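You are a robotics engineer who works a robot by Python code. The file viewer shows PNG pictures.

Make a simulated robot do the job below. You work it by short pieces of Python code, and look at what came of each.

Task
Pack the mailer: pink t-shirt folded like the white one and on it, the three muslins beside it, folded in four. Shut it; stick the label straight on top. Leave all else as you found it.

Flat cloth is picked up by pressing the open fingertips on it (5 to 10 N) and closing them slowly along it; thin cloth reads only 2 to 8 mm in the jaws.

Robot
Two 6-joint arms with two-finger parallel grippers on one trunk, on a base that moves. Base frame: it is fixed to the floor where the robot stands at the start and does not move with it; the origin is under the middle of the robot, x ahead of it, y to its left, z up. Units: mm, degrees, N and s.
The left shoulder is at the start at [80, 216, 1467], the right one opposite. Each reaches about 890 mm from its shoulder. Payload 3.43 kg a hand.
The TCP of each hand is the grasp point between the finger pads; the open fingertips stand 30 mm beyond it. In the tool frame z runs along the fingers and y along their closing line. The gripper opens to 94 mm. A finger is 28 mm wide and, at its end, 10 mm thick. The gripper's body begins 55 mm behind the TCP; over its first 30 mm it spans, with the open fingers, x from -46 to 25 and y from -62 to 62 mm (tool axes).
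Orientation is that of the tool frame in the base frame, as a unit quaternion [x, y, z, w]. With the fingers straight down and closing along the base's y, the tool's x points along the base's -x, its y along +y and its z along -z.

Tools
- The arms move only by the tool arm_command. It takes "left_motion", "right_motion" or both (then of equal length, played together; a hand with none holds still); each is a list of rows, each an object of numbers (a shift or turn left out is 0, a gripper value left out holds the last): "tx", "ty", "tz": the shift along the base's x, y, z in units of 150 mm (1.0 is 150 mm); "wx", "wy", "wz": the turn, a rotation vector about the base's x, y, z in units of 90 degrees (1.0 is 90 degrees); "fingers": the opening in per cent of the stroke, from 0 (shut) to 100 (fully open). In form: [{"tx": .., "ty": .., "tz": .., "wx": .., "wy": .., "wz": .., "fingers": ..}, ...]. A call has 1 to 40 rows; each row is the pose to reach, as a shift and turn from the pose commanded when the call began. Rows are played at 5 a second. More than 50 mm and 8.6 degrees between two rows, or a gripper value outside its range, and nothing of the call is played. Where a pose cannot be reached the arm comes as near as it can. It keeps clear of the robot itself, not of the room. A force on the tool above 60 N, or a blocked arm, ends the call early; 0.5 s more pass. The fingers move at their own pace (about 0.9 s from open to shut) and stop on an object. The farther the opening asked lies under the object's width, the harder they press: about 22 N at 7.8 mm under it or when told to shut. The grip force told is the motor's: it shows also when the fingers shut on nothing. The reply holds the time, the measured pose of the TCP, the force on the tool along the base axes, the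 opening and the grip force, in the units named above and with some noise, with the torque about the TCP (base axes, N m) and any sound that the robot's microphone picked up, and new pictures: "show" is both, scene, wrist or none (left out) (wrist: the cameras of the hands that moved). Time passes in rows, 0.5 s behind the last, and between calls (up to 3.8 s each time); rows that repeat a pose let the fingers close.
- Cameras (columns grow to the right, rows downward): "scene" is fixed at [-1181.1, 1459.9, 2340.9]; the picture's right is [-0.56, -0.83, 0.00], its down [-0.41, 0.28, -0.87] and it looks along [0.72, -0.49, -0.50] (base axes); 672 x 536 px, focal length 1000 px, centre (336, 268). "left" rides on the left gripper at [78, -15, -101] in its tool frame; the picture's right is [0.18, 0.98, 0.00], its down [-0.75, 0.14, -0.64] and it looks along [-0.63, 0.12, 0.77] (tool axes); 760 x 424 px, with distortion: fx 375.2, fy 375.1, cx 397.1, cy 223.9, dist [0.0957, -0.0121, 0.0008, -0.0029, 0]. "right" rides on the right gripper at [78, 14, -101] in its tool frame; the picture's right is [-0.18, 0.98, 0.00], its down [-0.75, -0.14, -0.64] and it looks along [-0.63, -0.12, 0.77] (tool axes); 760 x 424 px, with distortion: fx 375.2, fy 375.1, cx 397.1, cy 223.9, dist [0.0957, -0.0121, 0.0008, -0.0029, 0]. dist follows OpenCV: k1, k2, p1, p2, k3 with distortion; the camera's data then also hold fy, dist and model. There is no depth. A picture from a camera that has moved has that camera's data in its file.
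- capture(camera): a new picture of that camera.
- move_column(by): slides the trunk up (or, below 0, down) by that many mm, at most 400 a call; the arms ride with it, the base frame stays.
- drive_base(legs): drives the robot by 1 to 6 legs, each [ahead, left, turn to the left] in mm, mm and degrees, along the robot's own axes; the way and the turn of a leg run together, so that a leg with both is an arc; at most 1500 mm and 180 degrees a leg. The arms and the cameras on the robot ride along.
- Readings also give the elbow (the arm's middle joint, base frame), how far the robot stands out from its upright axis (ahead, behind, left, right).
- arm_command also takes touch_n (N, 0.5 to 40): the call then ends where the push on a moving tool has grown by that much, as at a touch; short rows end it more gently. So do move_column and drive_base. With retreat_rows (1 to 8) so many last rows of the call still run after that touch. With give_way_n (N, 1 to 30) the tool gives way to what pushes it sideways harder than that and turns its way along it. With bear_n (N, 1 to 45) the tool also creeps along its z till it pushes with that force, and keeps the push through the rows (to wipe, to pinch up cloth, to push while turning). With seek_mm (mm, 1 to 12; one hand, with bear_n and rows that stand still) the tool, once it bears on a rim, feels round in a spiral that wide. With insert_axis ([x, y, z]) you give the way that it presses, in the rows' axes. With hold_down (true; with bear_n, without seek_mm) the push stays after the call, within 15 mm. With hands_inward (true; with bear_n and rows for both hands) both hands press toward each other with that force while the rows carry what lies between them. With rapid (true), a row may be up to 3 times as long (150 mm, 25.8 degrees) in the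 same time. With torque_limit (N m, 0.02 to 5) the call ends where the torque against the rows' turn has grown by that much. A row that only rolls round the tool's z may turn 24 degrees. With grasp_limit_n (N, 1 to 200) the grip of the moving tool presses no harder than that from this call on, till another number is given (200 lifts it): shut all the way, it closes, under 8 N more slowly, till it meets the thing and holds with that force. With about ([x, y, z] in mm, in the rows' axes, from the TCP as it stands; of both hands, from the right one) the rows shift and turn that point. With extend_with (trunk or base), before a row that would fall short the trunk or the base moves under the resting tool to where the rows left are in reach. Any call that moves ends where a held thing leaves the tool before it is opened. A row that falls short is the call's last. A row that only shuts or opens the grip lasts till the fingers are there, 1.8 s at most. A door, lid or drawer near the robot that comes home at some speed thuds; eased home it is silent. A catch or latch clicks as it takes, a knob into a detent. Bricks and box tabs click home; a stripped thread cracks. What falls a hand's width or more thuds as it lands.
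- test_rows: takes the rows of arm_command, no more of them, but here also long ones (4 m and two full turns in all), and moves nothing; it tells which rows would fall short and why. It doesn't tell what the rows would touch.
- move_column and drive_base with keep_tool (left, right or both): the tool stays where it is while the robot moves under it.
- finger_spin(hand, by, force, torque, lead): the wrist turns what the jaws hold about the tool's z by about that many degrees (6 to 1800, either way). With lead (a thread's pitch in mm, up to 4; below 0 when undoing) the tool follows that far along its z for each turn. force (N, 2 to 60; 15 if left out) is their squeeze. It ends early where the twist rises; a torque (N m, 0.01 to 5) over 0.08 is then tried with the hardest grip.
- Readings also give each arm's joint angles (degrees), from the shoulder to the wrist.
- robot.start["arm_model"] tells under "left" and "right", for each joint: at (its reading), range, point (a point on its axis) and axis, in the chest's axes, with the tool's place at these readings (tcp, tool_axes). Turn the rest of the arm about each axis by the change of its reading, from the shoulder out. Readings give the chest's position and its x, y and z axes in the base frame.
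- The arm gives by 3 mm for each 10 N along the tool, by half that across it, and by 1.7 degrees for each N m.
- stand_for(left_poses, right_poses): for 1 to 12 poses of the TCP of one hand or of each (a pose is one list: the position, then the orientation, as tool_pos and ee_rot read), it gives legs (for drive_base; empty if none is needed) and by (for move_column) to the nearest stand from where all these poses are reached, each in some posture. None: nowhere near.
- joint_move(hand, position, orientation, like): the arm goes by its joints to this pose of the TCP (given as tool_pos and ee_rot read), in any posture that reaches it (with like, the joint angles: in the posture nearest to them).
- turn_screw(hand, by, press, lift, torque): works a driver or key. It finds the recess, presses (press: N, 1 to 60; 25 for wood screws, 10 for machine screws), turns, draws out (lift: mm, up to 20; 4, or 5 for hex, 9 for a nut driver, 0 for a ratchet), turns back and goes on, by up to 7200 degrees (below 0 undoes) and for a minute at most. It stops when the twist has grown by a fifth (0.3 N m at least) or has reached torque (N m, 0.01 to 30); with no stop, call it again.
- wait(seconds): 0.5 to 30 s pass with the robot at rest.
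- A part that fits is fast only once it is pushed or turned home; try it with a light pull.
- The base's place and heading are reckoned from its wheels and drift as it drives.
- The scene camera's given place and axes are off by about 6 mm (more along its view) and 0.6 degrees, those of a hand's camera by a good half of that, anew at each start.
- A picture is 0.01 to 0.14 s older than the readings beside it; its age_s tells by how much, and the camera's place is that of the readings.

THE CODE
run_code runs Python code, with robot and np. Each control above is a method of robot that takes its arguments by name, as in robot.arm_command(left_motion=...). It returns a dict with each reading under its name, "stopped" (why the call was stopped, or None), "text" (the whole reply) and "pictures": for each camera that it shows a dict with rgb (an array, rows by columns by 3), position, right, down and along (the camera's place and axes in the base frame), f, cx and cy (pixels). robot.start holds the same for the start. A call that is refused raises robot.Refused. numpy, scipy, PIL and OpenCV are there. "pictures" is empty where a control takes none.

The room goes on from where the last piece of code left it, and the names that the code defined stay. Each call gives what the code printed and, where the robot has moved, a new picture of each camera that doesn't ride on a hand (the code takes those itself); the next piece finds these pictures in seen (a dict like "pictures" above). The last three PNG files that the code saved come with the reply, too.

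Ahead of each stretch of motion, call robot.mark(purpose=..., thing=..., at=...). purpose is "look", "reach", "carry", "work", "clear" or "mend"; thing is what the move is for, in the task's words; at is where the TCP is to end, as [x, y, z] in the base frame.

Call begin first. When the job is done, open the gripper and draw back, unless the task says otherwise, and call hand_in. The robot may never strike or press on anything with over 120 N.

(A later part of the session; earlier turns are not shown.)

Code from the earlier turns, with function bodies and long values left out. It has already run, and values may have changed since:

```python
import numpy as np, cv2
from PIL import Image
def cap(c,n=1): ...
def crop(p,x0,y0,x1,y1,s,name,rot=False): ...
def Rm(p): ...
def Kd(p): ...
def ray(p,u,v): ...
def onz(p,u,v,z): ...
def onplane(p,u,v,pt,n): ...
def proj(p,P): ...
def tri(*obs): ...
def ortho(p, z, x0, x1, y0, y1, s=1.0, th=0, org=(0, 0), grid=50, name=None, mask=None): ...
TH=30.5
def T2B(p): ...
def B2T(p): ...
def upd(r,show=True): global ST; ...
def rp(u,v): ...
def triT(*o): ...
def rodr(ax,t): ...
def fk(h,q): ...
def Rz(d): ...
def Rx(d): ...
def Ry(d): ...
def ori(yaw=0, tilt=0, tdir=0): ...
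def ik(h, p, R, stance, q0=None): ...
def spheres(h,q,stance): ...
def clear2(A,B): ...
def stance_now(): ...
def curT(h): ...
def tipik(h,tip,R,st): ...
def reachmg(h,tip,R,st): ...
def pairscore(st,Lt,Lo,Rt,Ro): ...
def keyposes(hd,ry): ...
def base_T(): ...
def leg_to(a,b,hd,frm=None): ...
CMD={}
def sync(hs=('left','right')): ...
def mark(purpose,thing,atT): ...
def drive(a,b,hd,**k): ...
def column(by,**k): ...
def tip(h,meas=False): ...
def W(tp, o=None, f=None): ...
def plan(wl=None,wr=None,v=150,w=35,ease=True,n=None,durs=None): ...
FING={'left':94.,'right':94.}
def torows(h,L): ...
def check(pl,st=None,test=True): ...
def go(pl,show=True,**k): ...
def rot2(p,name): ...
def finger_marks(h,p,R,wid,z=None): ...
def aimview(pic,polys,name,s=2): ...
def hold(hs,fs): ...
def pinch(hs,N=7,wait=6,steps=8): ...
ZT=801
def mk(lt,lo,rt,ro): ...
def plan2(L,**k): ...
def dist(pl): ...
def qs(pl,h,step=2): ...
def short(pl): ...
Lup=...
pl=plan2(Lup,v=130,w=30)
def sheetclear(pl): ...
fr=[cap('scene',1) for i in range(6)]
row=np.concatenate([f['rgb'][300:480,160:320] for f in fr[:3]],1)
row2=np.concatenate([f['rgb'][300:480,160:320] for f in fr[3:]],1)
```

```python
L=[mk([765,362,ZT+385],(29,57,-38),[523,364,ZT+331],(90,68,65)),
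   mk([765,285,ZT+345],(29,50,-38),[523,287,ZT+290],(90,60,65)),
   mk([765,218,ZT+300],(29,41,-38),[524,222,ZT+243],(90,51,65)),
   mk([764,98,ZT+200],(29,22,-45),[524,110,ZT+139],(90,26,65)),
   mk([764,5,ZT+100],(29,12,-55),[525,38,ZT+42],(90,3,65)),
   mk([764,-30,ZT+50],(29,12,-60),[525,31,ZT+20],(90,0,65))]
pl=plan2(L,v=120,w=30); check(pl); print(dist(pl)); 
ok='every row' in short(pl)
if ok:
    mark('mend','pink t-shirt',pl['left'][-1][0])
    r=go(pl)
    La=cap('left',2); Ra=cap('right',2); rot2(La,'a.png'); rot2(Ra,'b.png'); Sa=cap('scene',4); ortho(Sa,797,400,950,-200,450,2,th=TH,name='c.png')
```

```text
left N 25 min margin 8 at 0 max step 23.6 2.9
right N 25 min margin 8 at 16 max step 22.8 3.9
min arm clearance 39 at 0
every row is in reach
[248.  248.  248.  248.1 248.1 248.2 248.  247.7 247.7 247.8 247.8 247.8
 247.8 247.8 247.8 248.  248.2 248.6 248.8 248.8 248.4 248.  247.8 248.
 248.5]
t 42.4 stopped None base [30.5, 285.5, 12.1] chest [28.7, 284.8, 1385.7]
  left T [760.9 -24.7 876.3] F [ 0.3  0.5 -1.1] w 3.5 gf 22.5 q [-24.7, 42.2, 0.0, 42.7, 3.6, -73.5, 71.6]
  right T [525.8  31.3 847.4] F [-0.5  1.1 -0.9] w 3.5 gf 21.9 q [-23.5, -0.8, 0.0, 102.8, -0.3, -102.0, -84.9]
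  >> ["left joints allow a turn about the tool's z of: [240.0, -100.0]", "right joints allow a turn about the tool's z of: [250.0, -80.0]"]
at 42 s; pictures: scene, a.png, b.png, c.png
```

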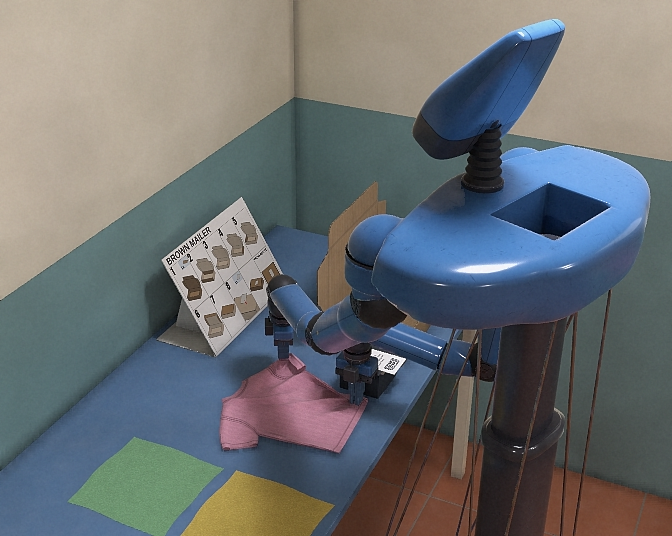

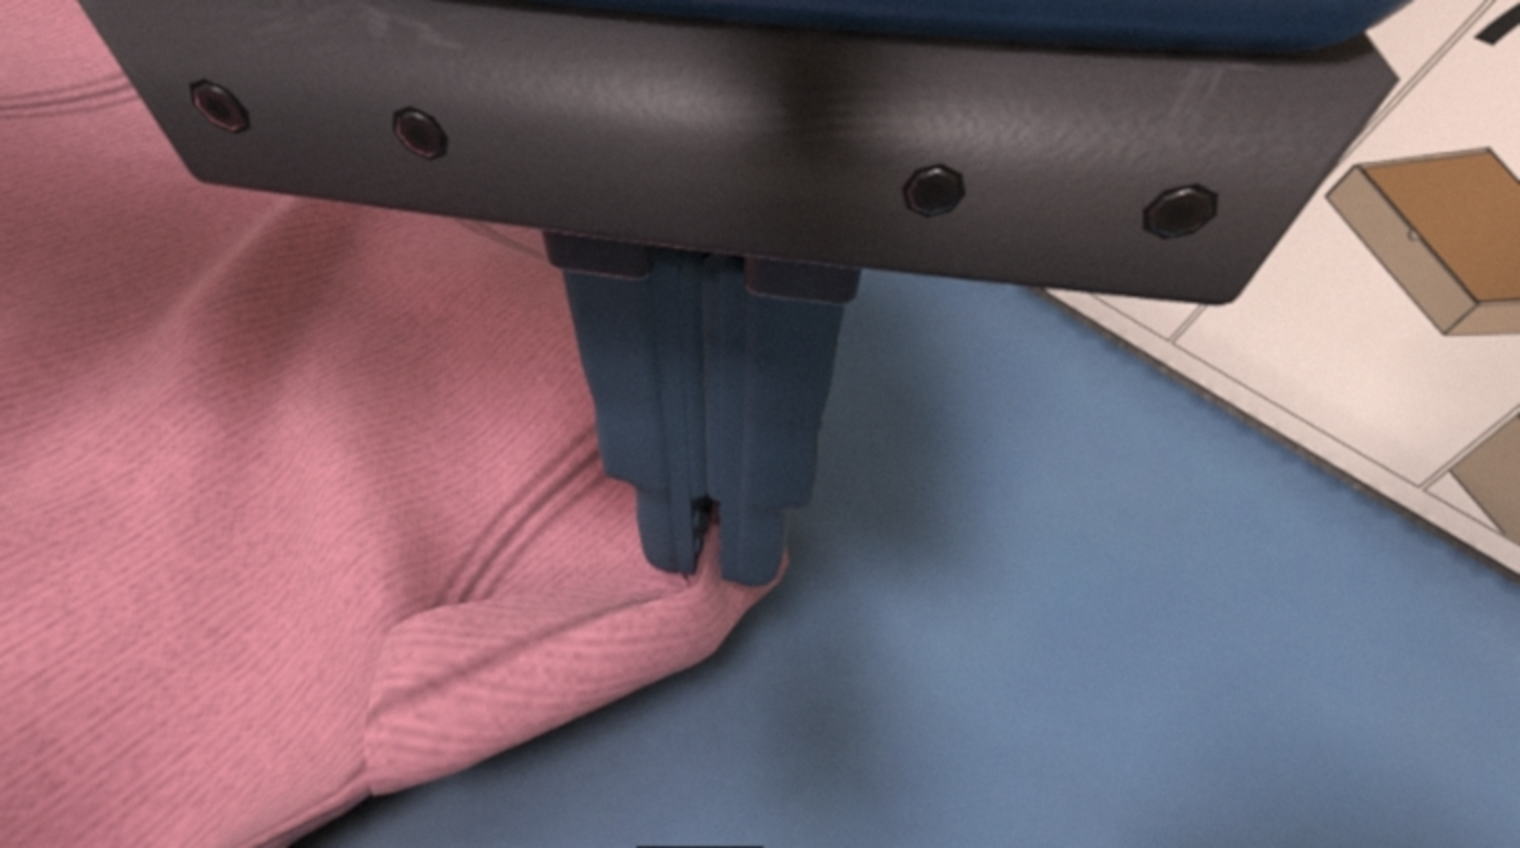

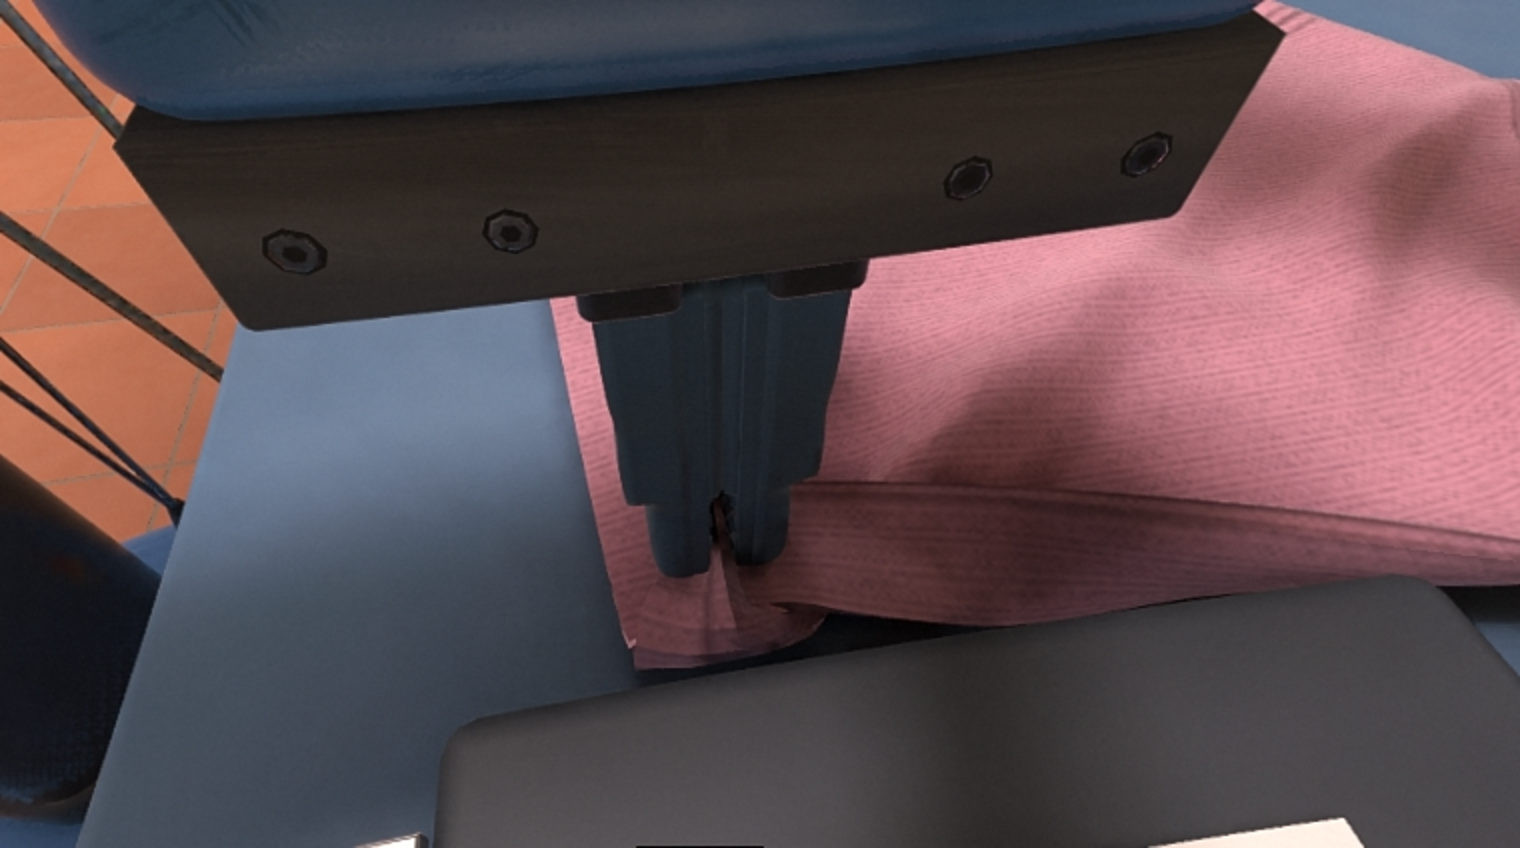

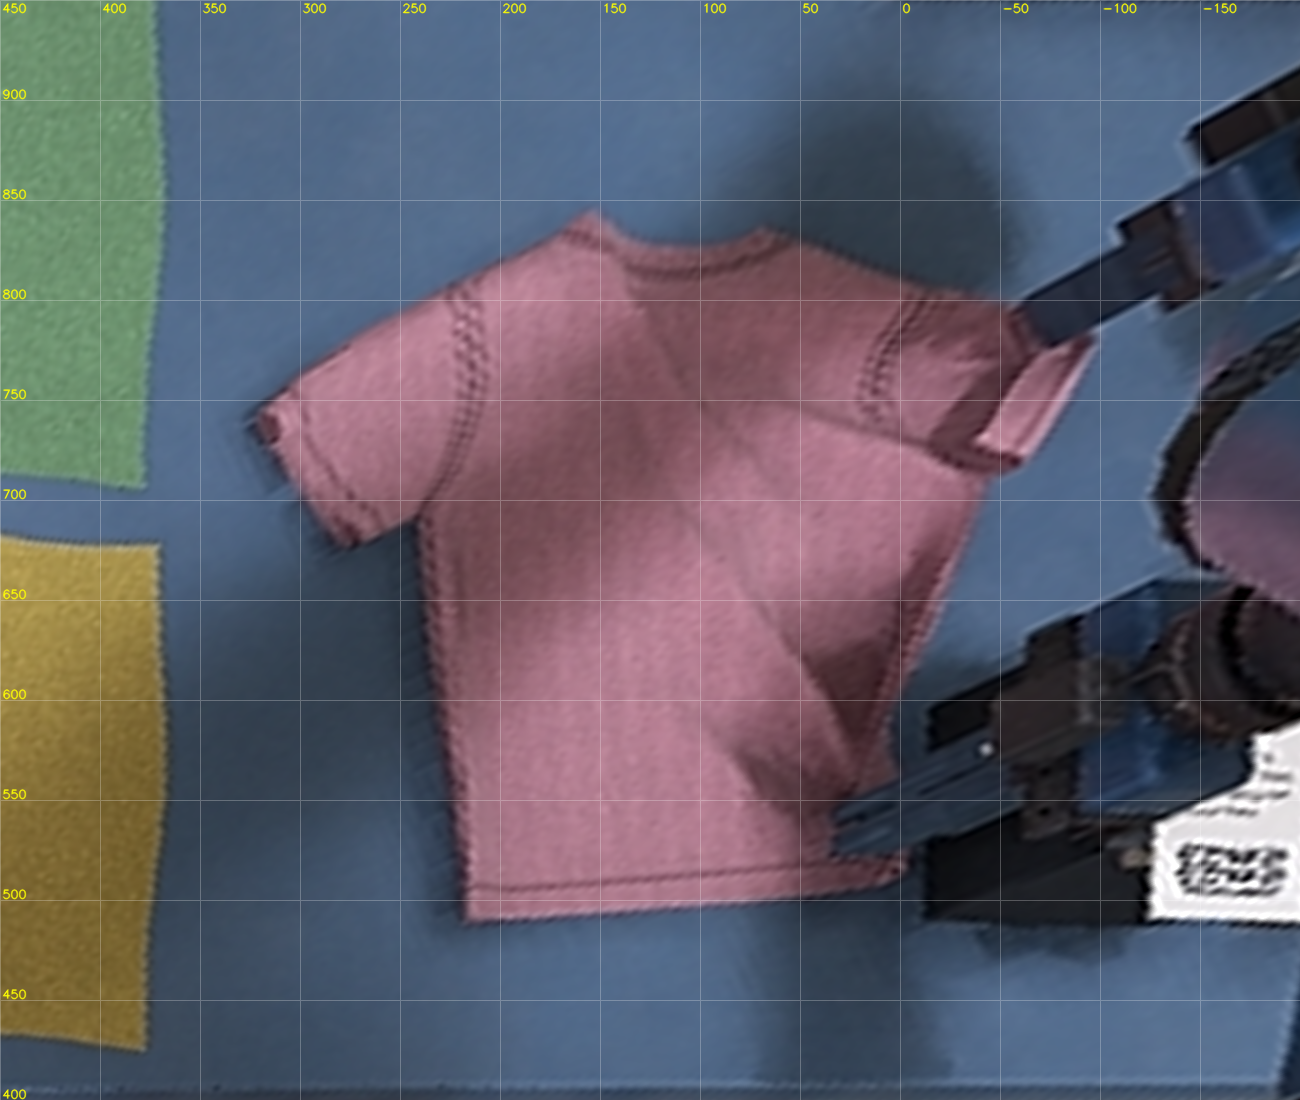

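```python
def sc_from_ortho(a,b,z=797): return tuple(proj(Sa,T2B([a,b,z]))[0])
for z in(803,808,815): print(z,[B2T(onz(Ra,*rp(*uv),z)) for uv in[(636,668),(630,645),(760,657),(990,627),(549,300)]])
print(triT((Ra,*rp(636,668)),(Sa,*sc_from_ortho(514,-3))))
print('armpit',triT((La,*rp(372,793)),(Sa,*sc_from_ortho(712,-44))))
crop(Sa,215,335,385,465,8,'a.png')
```

```text
803 [array([504.6,  10. , 803. ]), array([503.9,  14.6, 803. ]), array([528.5,   7.6, 803. ]), array([574.6,   5.7, 803. ]), array([491.7, 117.7, 803. ])]
808 [array([504.8,   8. , 808. ]), array([504.1,  12.5, 808. ]), array([527.9,   5.8, 808. ]), array([572.4,   3.9, 808. ]), array([492.4, 112.1, 808. ])]
815 [array([505.1,   5.4, 815. ]), array([504.5,   9.6, 815. ]), array([527.1,   3.2, 815. ]), array([569.4,   1.4, 815. ]), array([493.4, 104.2, 815. ])]
(array([506.7,   9.1, 807.3]), [2.0, 2.0])
armpit (array([694.5, -15. , 820.9]), [2.2, 2.2])
at 42 s; pictures: a.png
```

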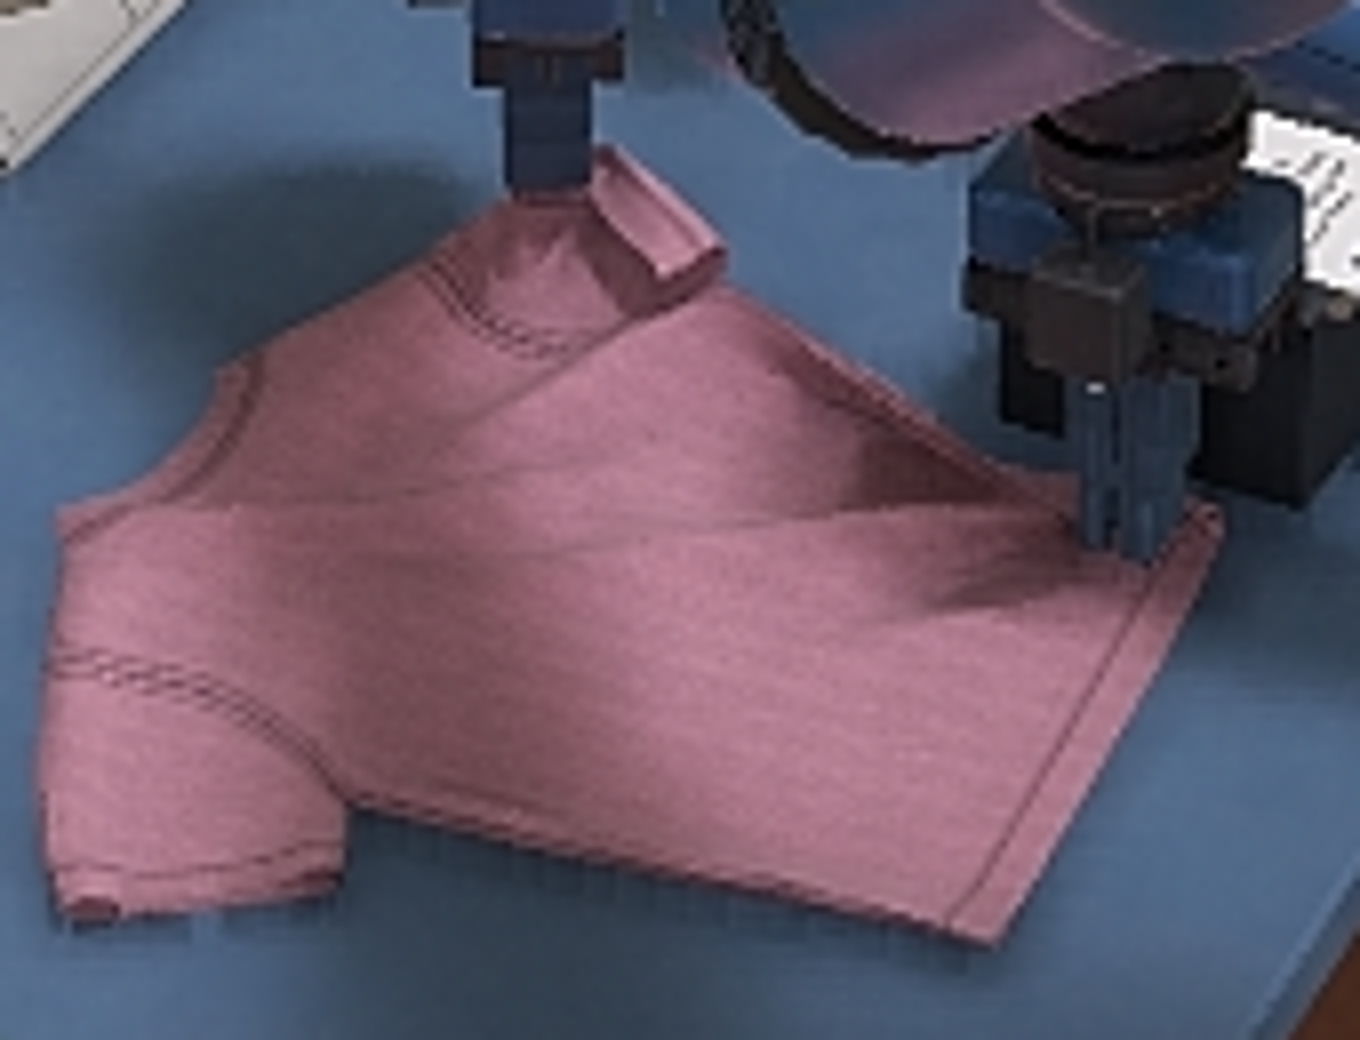

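```python
L=[mk([763,-15,ZT+76],(29,9,-60),[526,33,ZT+25],(90,0,65)),
   mk([761,36,ZT+93],(30,5,-60),[527,36,ZT+29],(91,0,65)),
   mk([759,98,ZT+68],(33,0,-60),[527,40,ZT+21],(94,0,65)),
   mk([757,127,ZT+33],(35,0,-60),[527,42,ZT+12],(96,0,65)),
   mk([757,135,ZT+11],(35,0,-60),[527,43,ZT+8],(96,0,65))]
pl=plan2(L,v=100,w=30); check(pl); print(dist(pl))
if 'every row' in short(pl):
    mark('work','pink t-shirt',pl['left'][-1][0])
    r=go(pl)
    La=cap('left',2); Ra=cap('right',2); rot2(La,'a.png'); rot2(Ra,'b.png'); Sa=cap('scene',4); crop(Sa,215,335,385,465,8,'c.png')
```

```text
left N 13 min margin 18 at 6 max step 19.4 1.7
right N 13 min margin 11 at 2 max step 4.0 0.8
min arm clearance 61 at 0
every row is in reach
[248.2 247.5 245.6 243.7 242.7 242.2 242.2 243.  244.  244.9 246.  247.2
 247.7]
t 45.4 stopped None base [30.5, 285.5, 12.1] chest [28.5, 284.5, 1385.8]
  left T [756.8 133.9 839.1] F [ 0.9 -0.8  1.7] w 3.1 gf 21.9 q [-13.6, 28.5, 0.0, 60.7, -0.2, -89.2, 67.1]
  right T [527.5  42.6 835.9] F [-1.5 -0.2  1.4] w 3.5 gf 22.5 q [-25.3, -0.6, 0.0, 100.5, -0.3, -99.7, -89.1]
  >> ["left joints allow a turn about the tool's z of: [240.0, -100.0]", "right joints allow a turn about the tool's z of: [260.0, -80.0]"]
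at 46 s; pictures: scene, a.png, b.png, c.png
```

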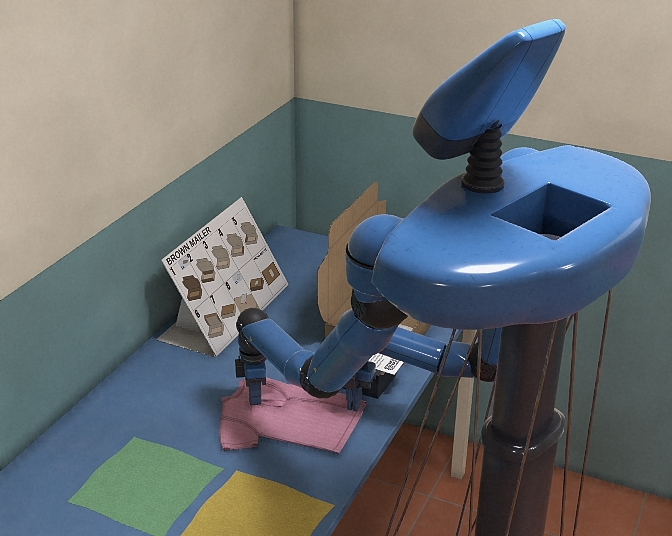

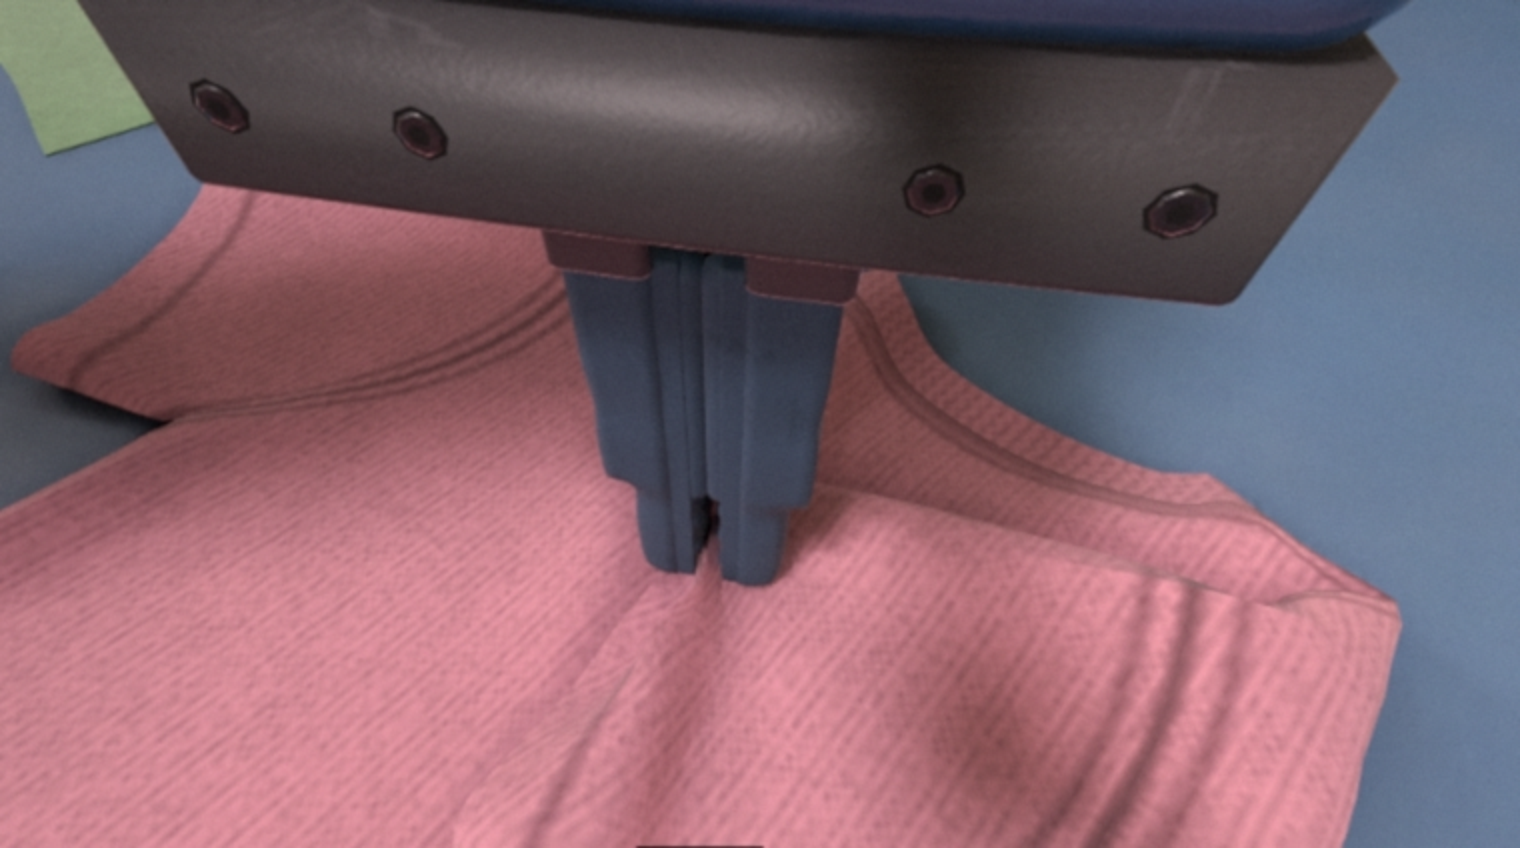

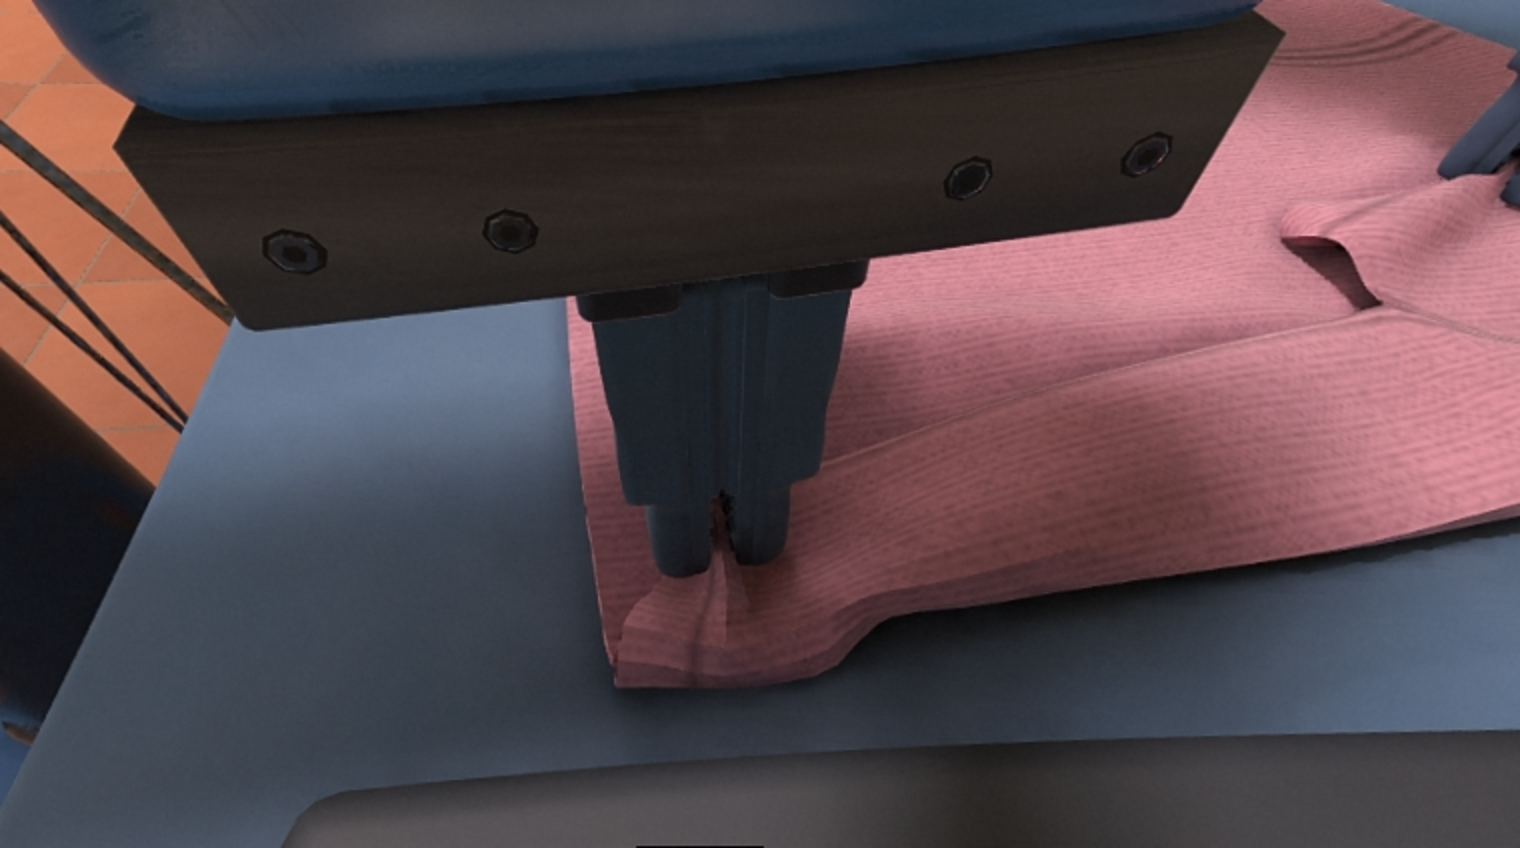

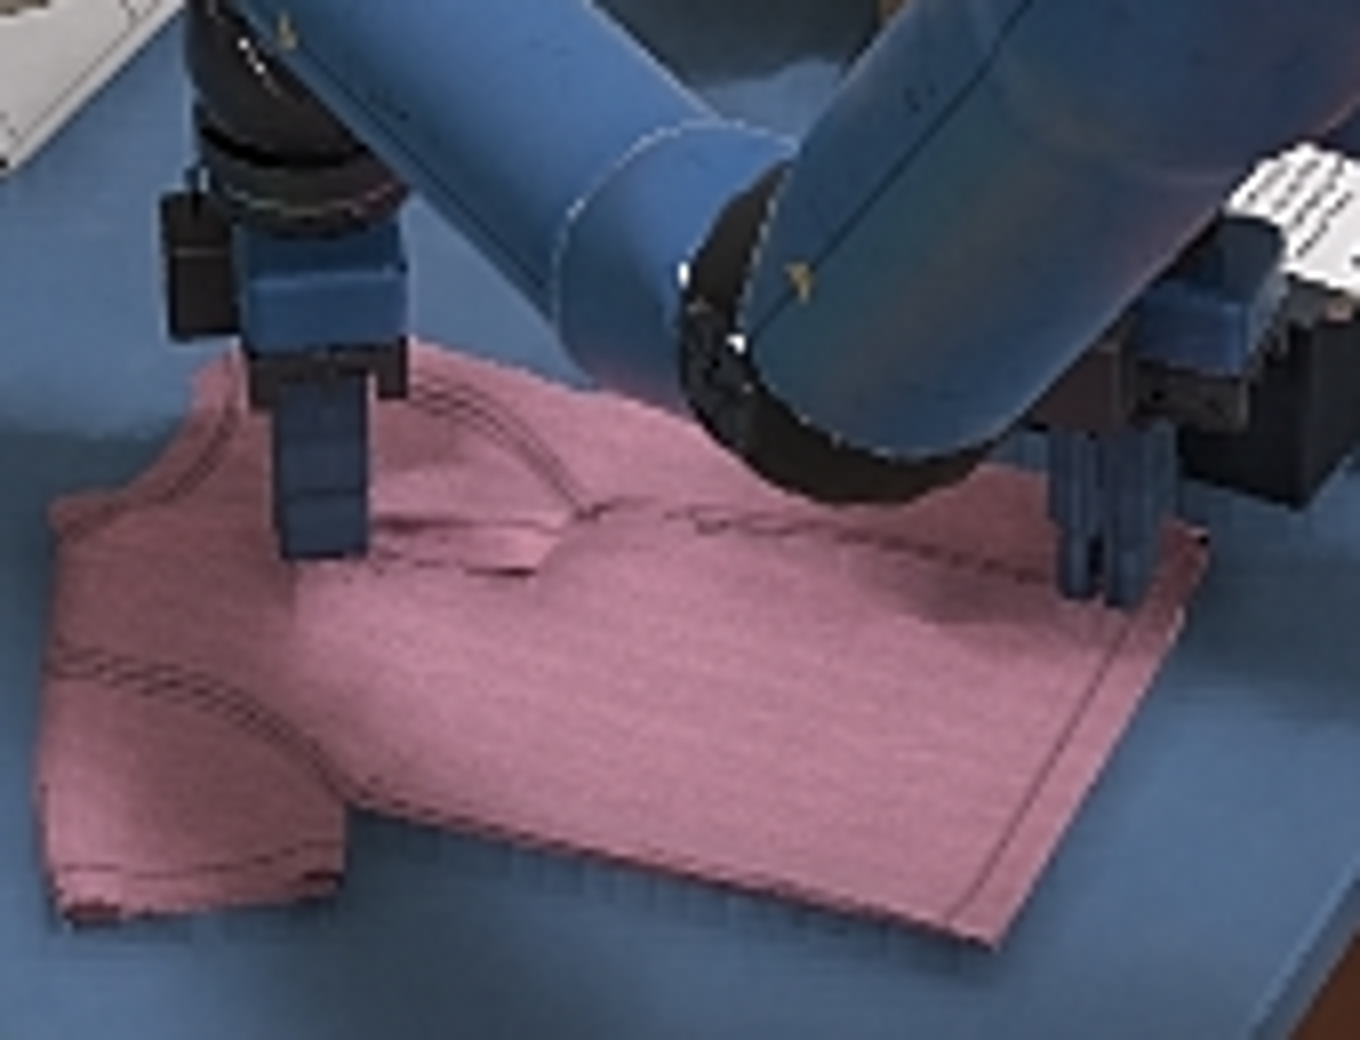

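```python
print([B2T(onz(Ra,*rp(*uv),808)) for uv in[(618,686),(815,676),(890,617),(1200,567),(1519,515)]])
print('seam',[B2T(onz(Ra,*rp(*uv),812)) for uv in[(830,466),(1000,397),(1380,303)]])
print([B2T(onz(La,*rp(*uv),808)) for uv in[(1399,615),(1343,845),(1210,475),(15,365),(165,420)]])
```

```text
[array([507.2,  10.3, 808. ]), array([540.5,   9.4, 808. ]), array([555.5,  18.7, 808. ]), array([613.4,  24.9, 808. ]), array([673.8,  32.2, 808. ])]
seam [array([549.6,  49. , 812. ]), array([588.7,  64.1, 812. ]), array([680. ,  84.8, 812. ])]
[array([828.1,  39.8, 808. ]), array([783.4,  33.9, 808. ]), array([835. ,  73.6, 808. ]), array([671.2, 274.9, 808. ]), array([687.7, 236.8, 808. ])]
at 46 s; pictures: none, as the robot has not moved
```

```python
def cat(*pls):
    return {h:sum([p[h] for p in pls],[]) for h in pls[0]}
def release_rows(hs,to=30,n=4,dz=0):
    return {h:[(CMD[h][0]+[0,0,dz*(i+1)/n],CMD[h][1],FING[h]+(to-FING[h])*min(1,(i+1)/(n-1))) for i in range(n)] for h in hs}
def after(pl0,fn):
    # plan fn() as if pl0 had been played
    sv=(dict(CMD),dict(FING))
    for h in pl0: CMD[h]=pl0[h][-1][:2]; FING[h]=pl0[h][-1][2]
    try: p=fn()
    finally: CMD.update(sv[0]); FING.update(sv[1])
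    return p
p0=release_rows(['left','right'],32,5,2)
p1=after(p0,lambda:plan2([mk([757,137,ZT+45],(30,0,0),[527,45,ZT+42],(96,0,0)),
    mk([738,220,ZT+62],(-14,0,0),[522,130,ZT+58],(96,0,0)),
    mk([716,302,ZT+45],(-57,0,0),[518,214,ZT+45],(96,0,0))],v=170,w=38))
pl=cat(p0,p1); check(pl)
if 'every row' in short(pl):
    mark('reach','pink t-shirt',[716,302,833])
    r=go(pl)
    La=cap('left',2); Ra=cap('right',2); Sa=cap('scene',4)
    aimview(La,finger_marks('left',*CMD['left'],32,805),'a.png'); aimview(Ra,finger_marks('right',*CMD['right'],32,805),'b.png'); crop(Sa,215,335,385,465,8,'c.png')
```

```text
left N 20 min margin 9 at 15 max step 17.9 6.9
right N 20 min margin 6 at 9 max step 17.8 0.0
min arm clearance 54 at 19
every row is in reach
t 56.2 stopped None base [30.5, 285.5, 12.1] chest [28.7, 285.0, 1385.7]
  left T [716.  302.2 871.8] F [-0.6 -0.1 -0.7] w 31.5 gf 0.1 q [3.4, 10.1, 0.0, 94.0, 0.2, -104.1, -41.6]
  right T [518.9 214.1 872. ] F [-0.6  0.5  0.2] w 32.2 gf 0.0 q [-50.5, 7.9, 0.0, 96.9, -0.4, -104.9, -63.9]
  >> ["left joints allow a turn about the tool's z of: [130.0, -210.0]", "right joints allow a turn about the tool's z of: [230.0, -100.0]"]
at 56 s; pictures: scene, a.png, b.png, c.png
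```

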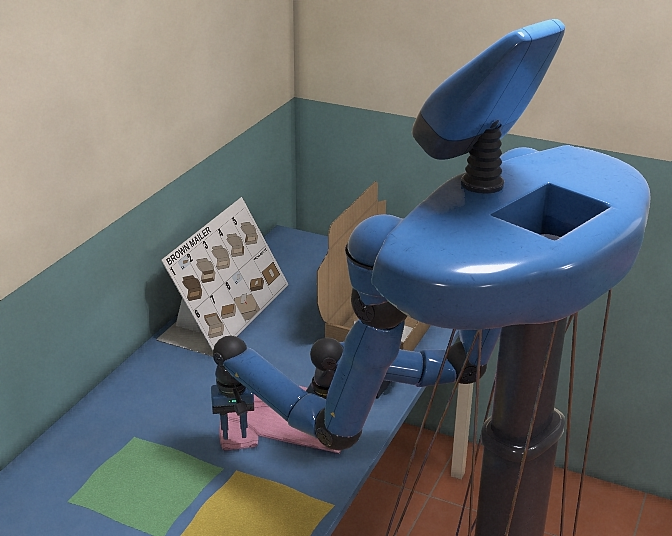

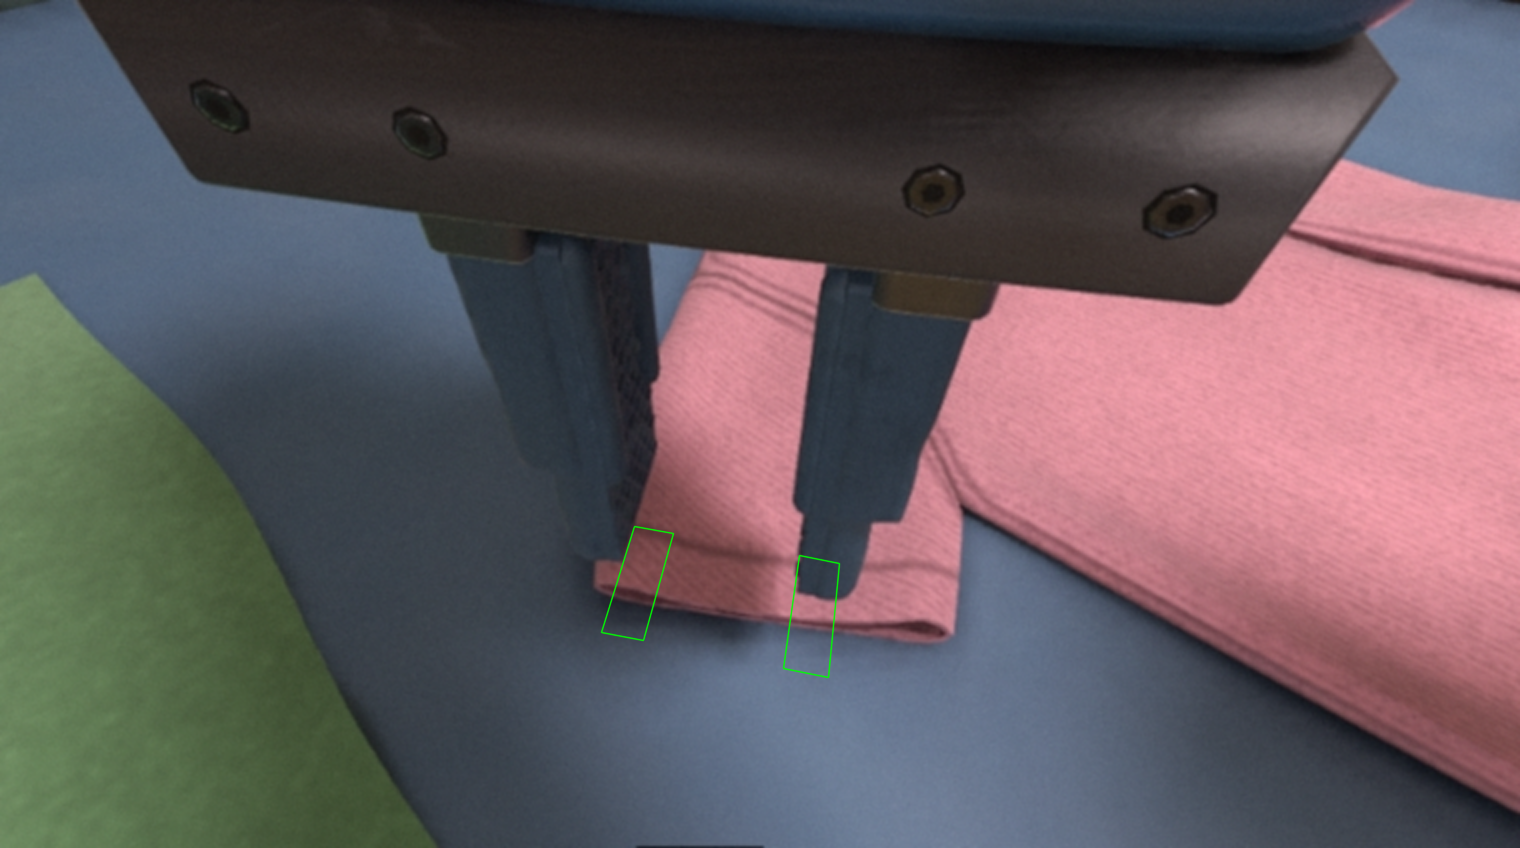

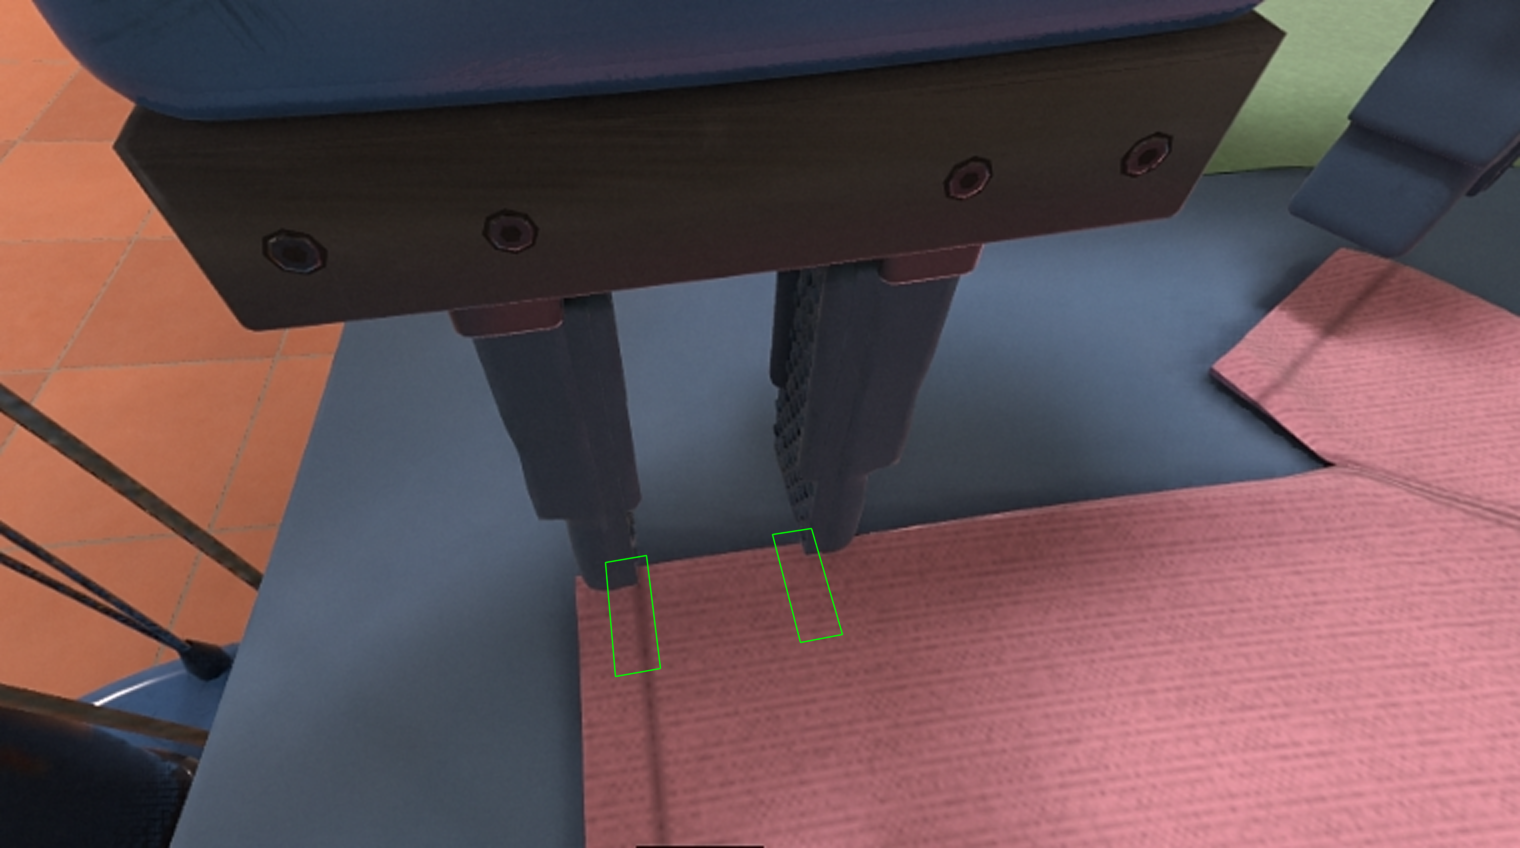

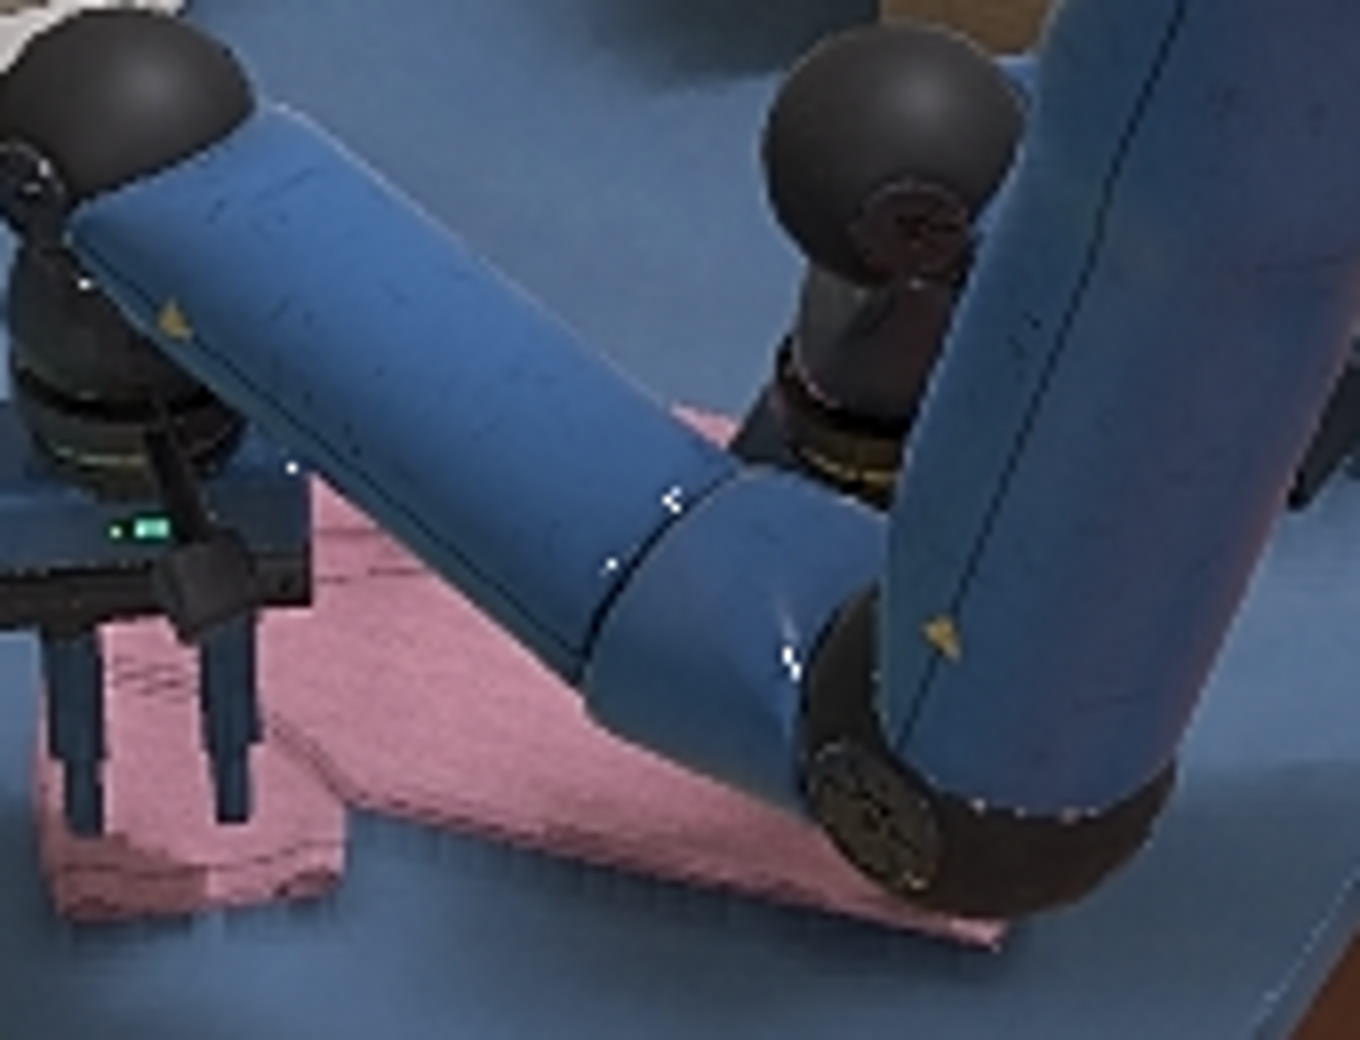

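```python
pl=plan2([mk([716,302,ZT+8],None,[515,220,ZT+8],None)],v=90)
go(pl,show=False)
r=pinch(['left','right'],wait=5)
La=cap('left',2); Ra=cap('right',2); rot2(La,'a.png'); rot2(Ra,'b.png')
L=[mk([718,295,ZT+38],(-60,0,68),[516,217,ZT+22],(96,0,96)),
   mk([725,255,ZT+85],(-70,4,68),[519,197,ZT+43],(96,6,96)),
   mk([735,190,ZT+104],(-84,10,68),[524,165,ZT+50],(96,14,96)),
   mk([745,125,ZT+72],(-99,17,68),[528,136,ZT+38],(96,21,96)),
   mk([750,97,ZT+36],(-108,20,68),[530,123,ZT+24],(96,25,96)),
   mk([751,92,ZT+18],(-111,20,68),[531,119,ZT+17],(96,25,96))]
pl=plan2(L,v=100,w=30); check(pl); print(dist(pl))
```

```text
>> ["left joints allow a turn about the tool's z of: [130.0, -210.0]", "right joints allow a turn about the tool's z of: [230.0, -100.0]"]
t 65.8 stopped None base [30.5, 285.5, 12.1] chest [27.1, 283.7, 1385.7]
  left T [716.1 301.5 832.9] F [-1.2 -1.1  7.1] w 3.8 gf 9.2 q [3.3, 9.7, 0.0, 87.4, 0.1, -96.7, -41.7]
  right T [515.4 220.5 832.6] F [-0.2 -0.9  6.2] w 4.2 gf 5.4 q [-51.5, 7.6, 0.0, 90.1, -0.5, -97.8, -62.9]
  >> ["left joints allow a turn about the tool's z of: [130.0, -210.0]", "right joints allow a turn about the tool's z of: [230.0, -100.0]"]
left N 17 min margin 3 at 7 max step 21.5 4.4
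right N 17 min margin 12 at 3 max step 11.1 2.3
min arm clearance 45 at 0
every row is in reach
[216.7 216.9 217.3 217.6 217.9 218.1 218.4 218.7 219.1 219.4 219.3 219.4
 219.9 220.8 221.7 221.8 221.7]
at 66 s; pictures: scene, a.png, b.png
```

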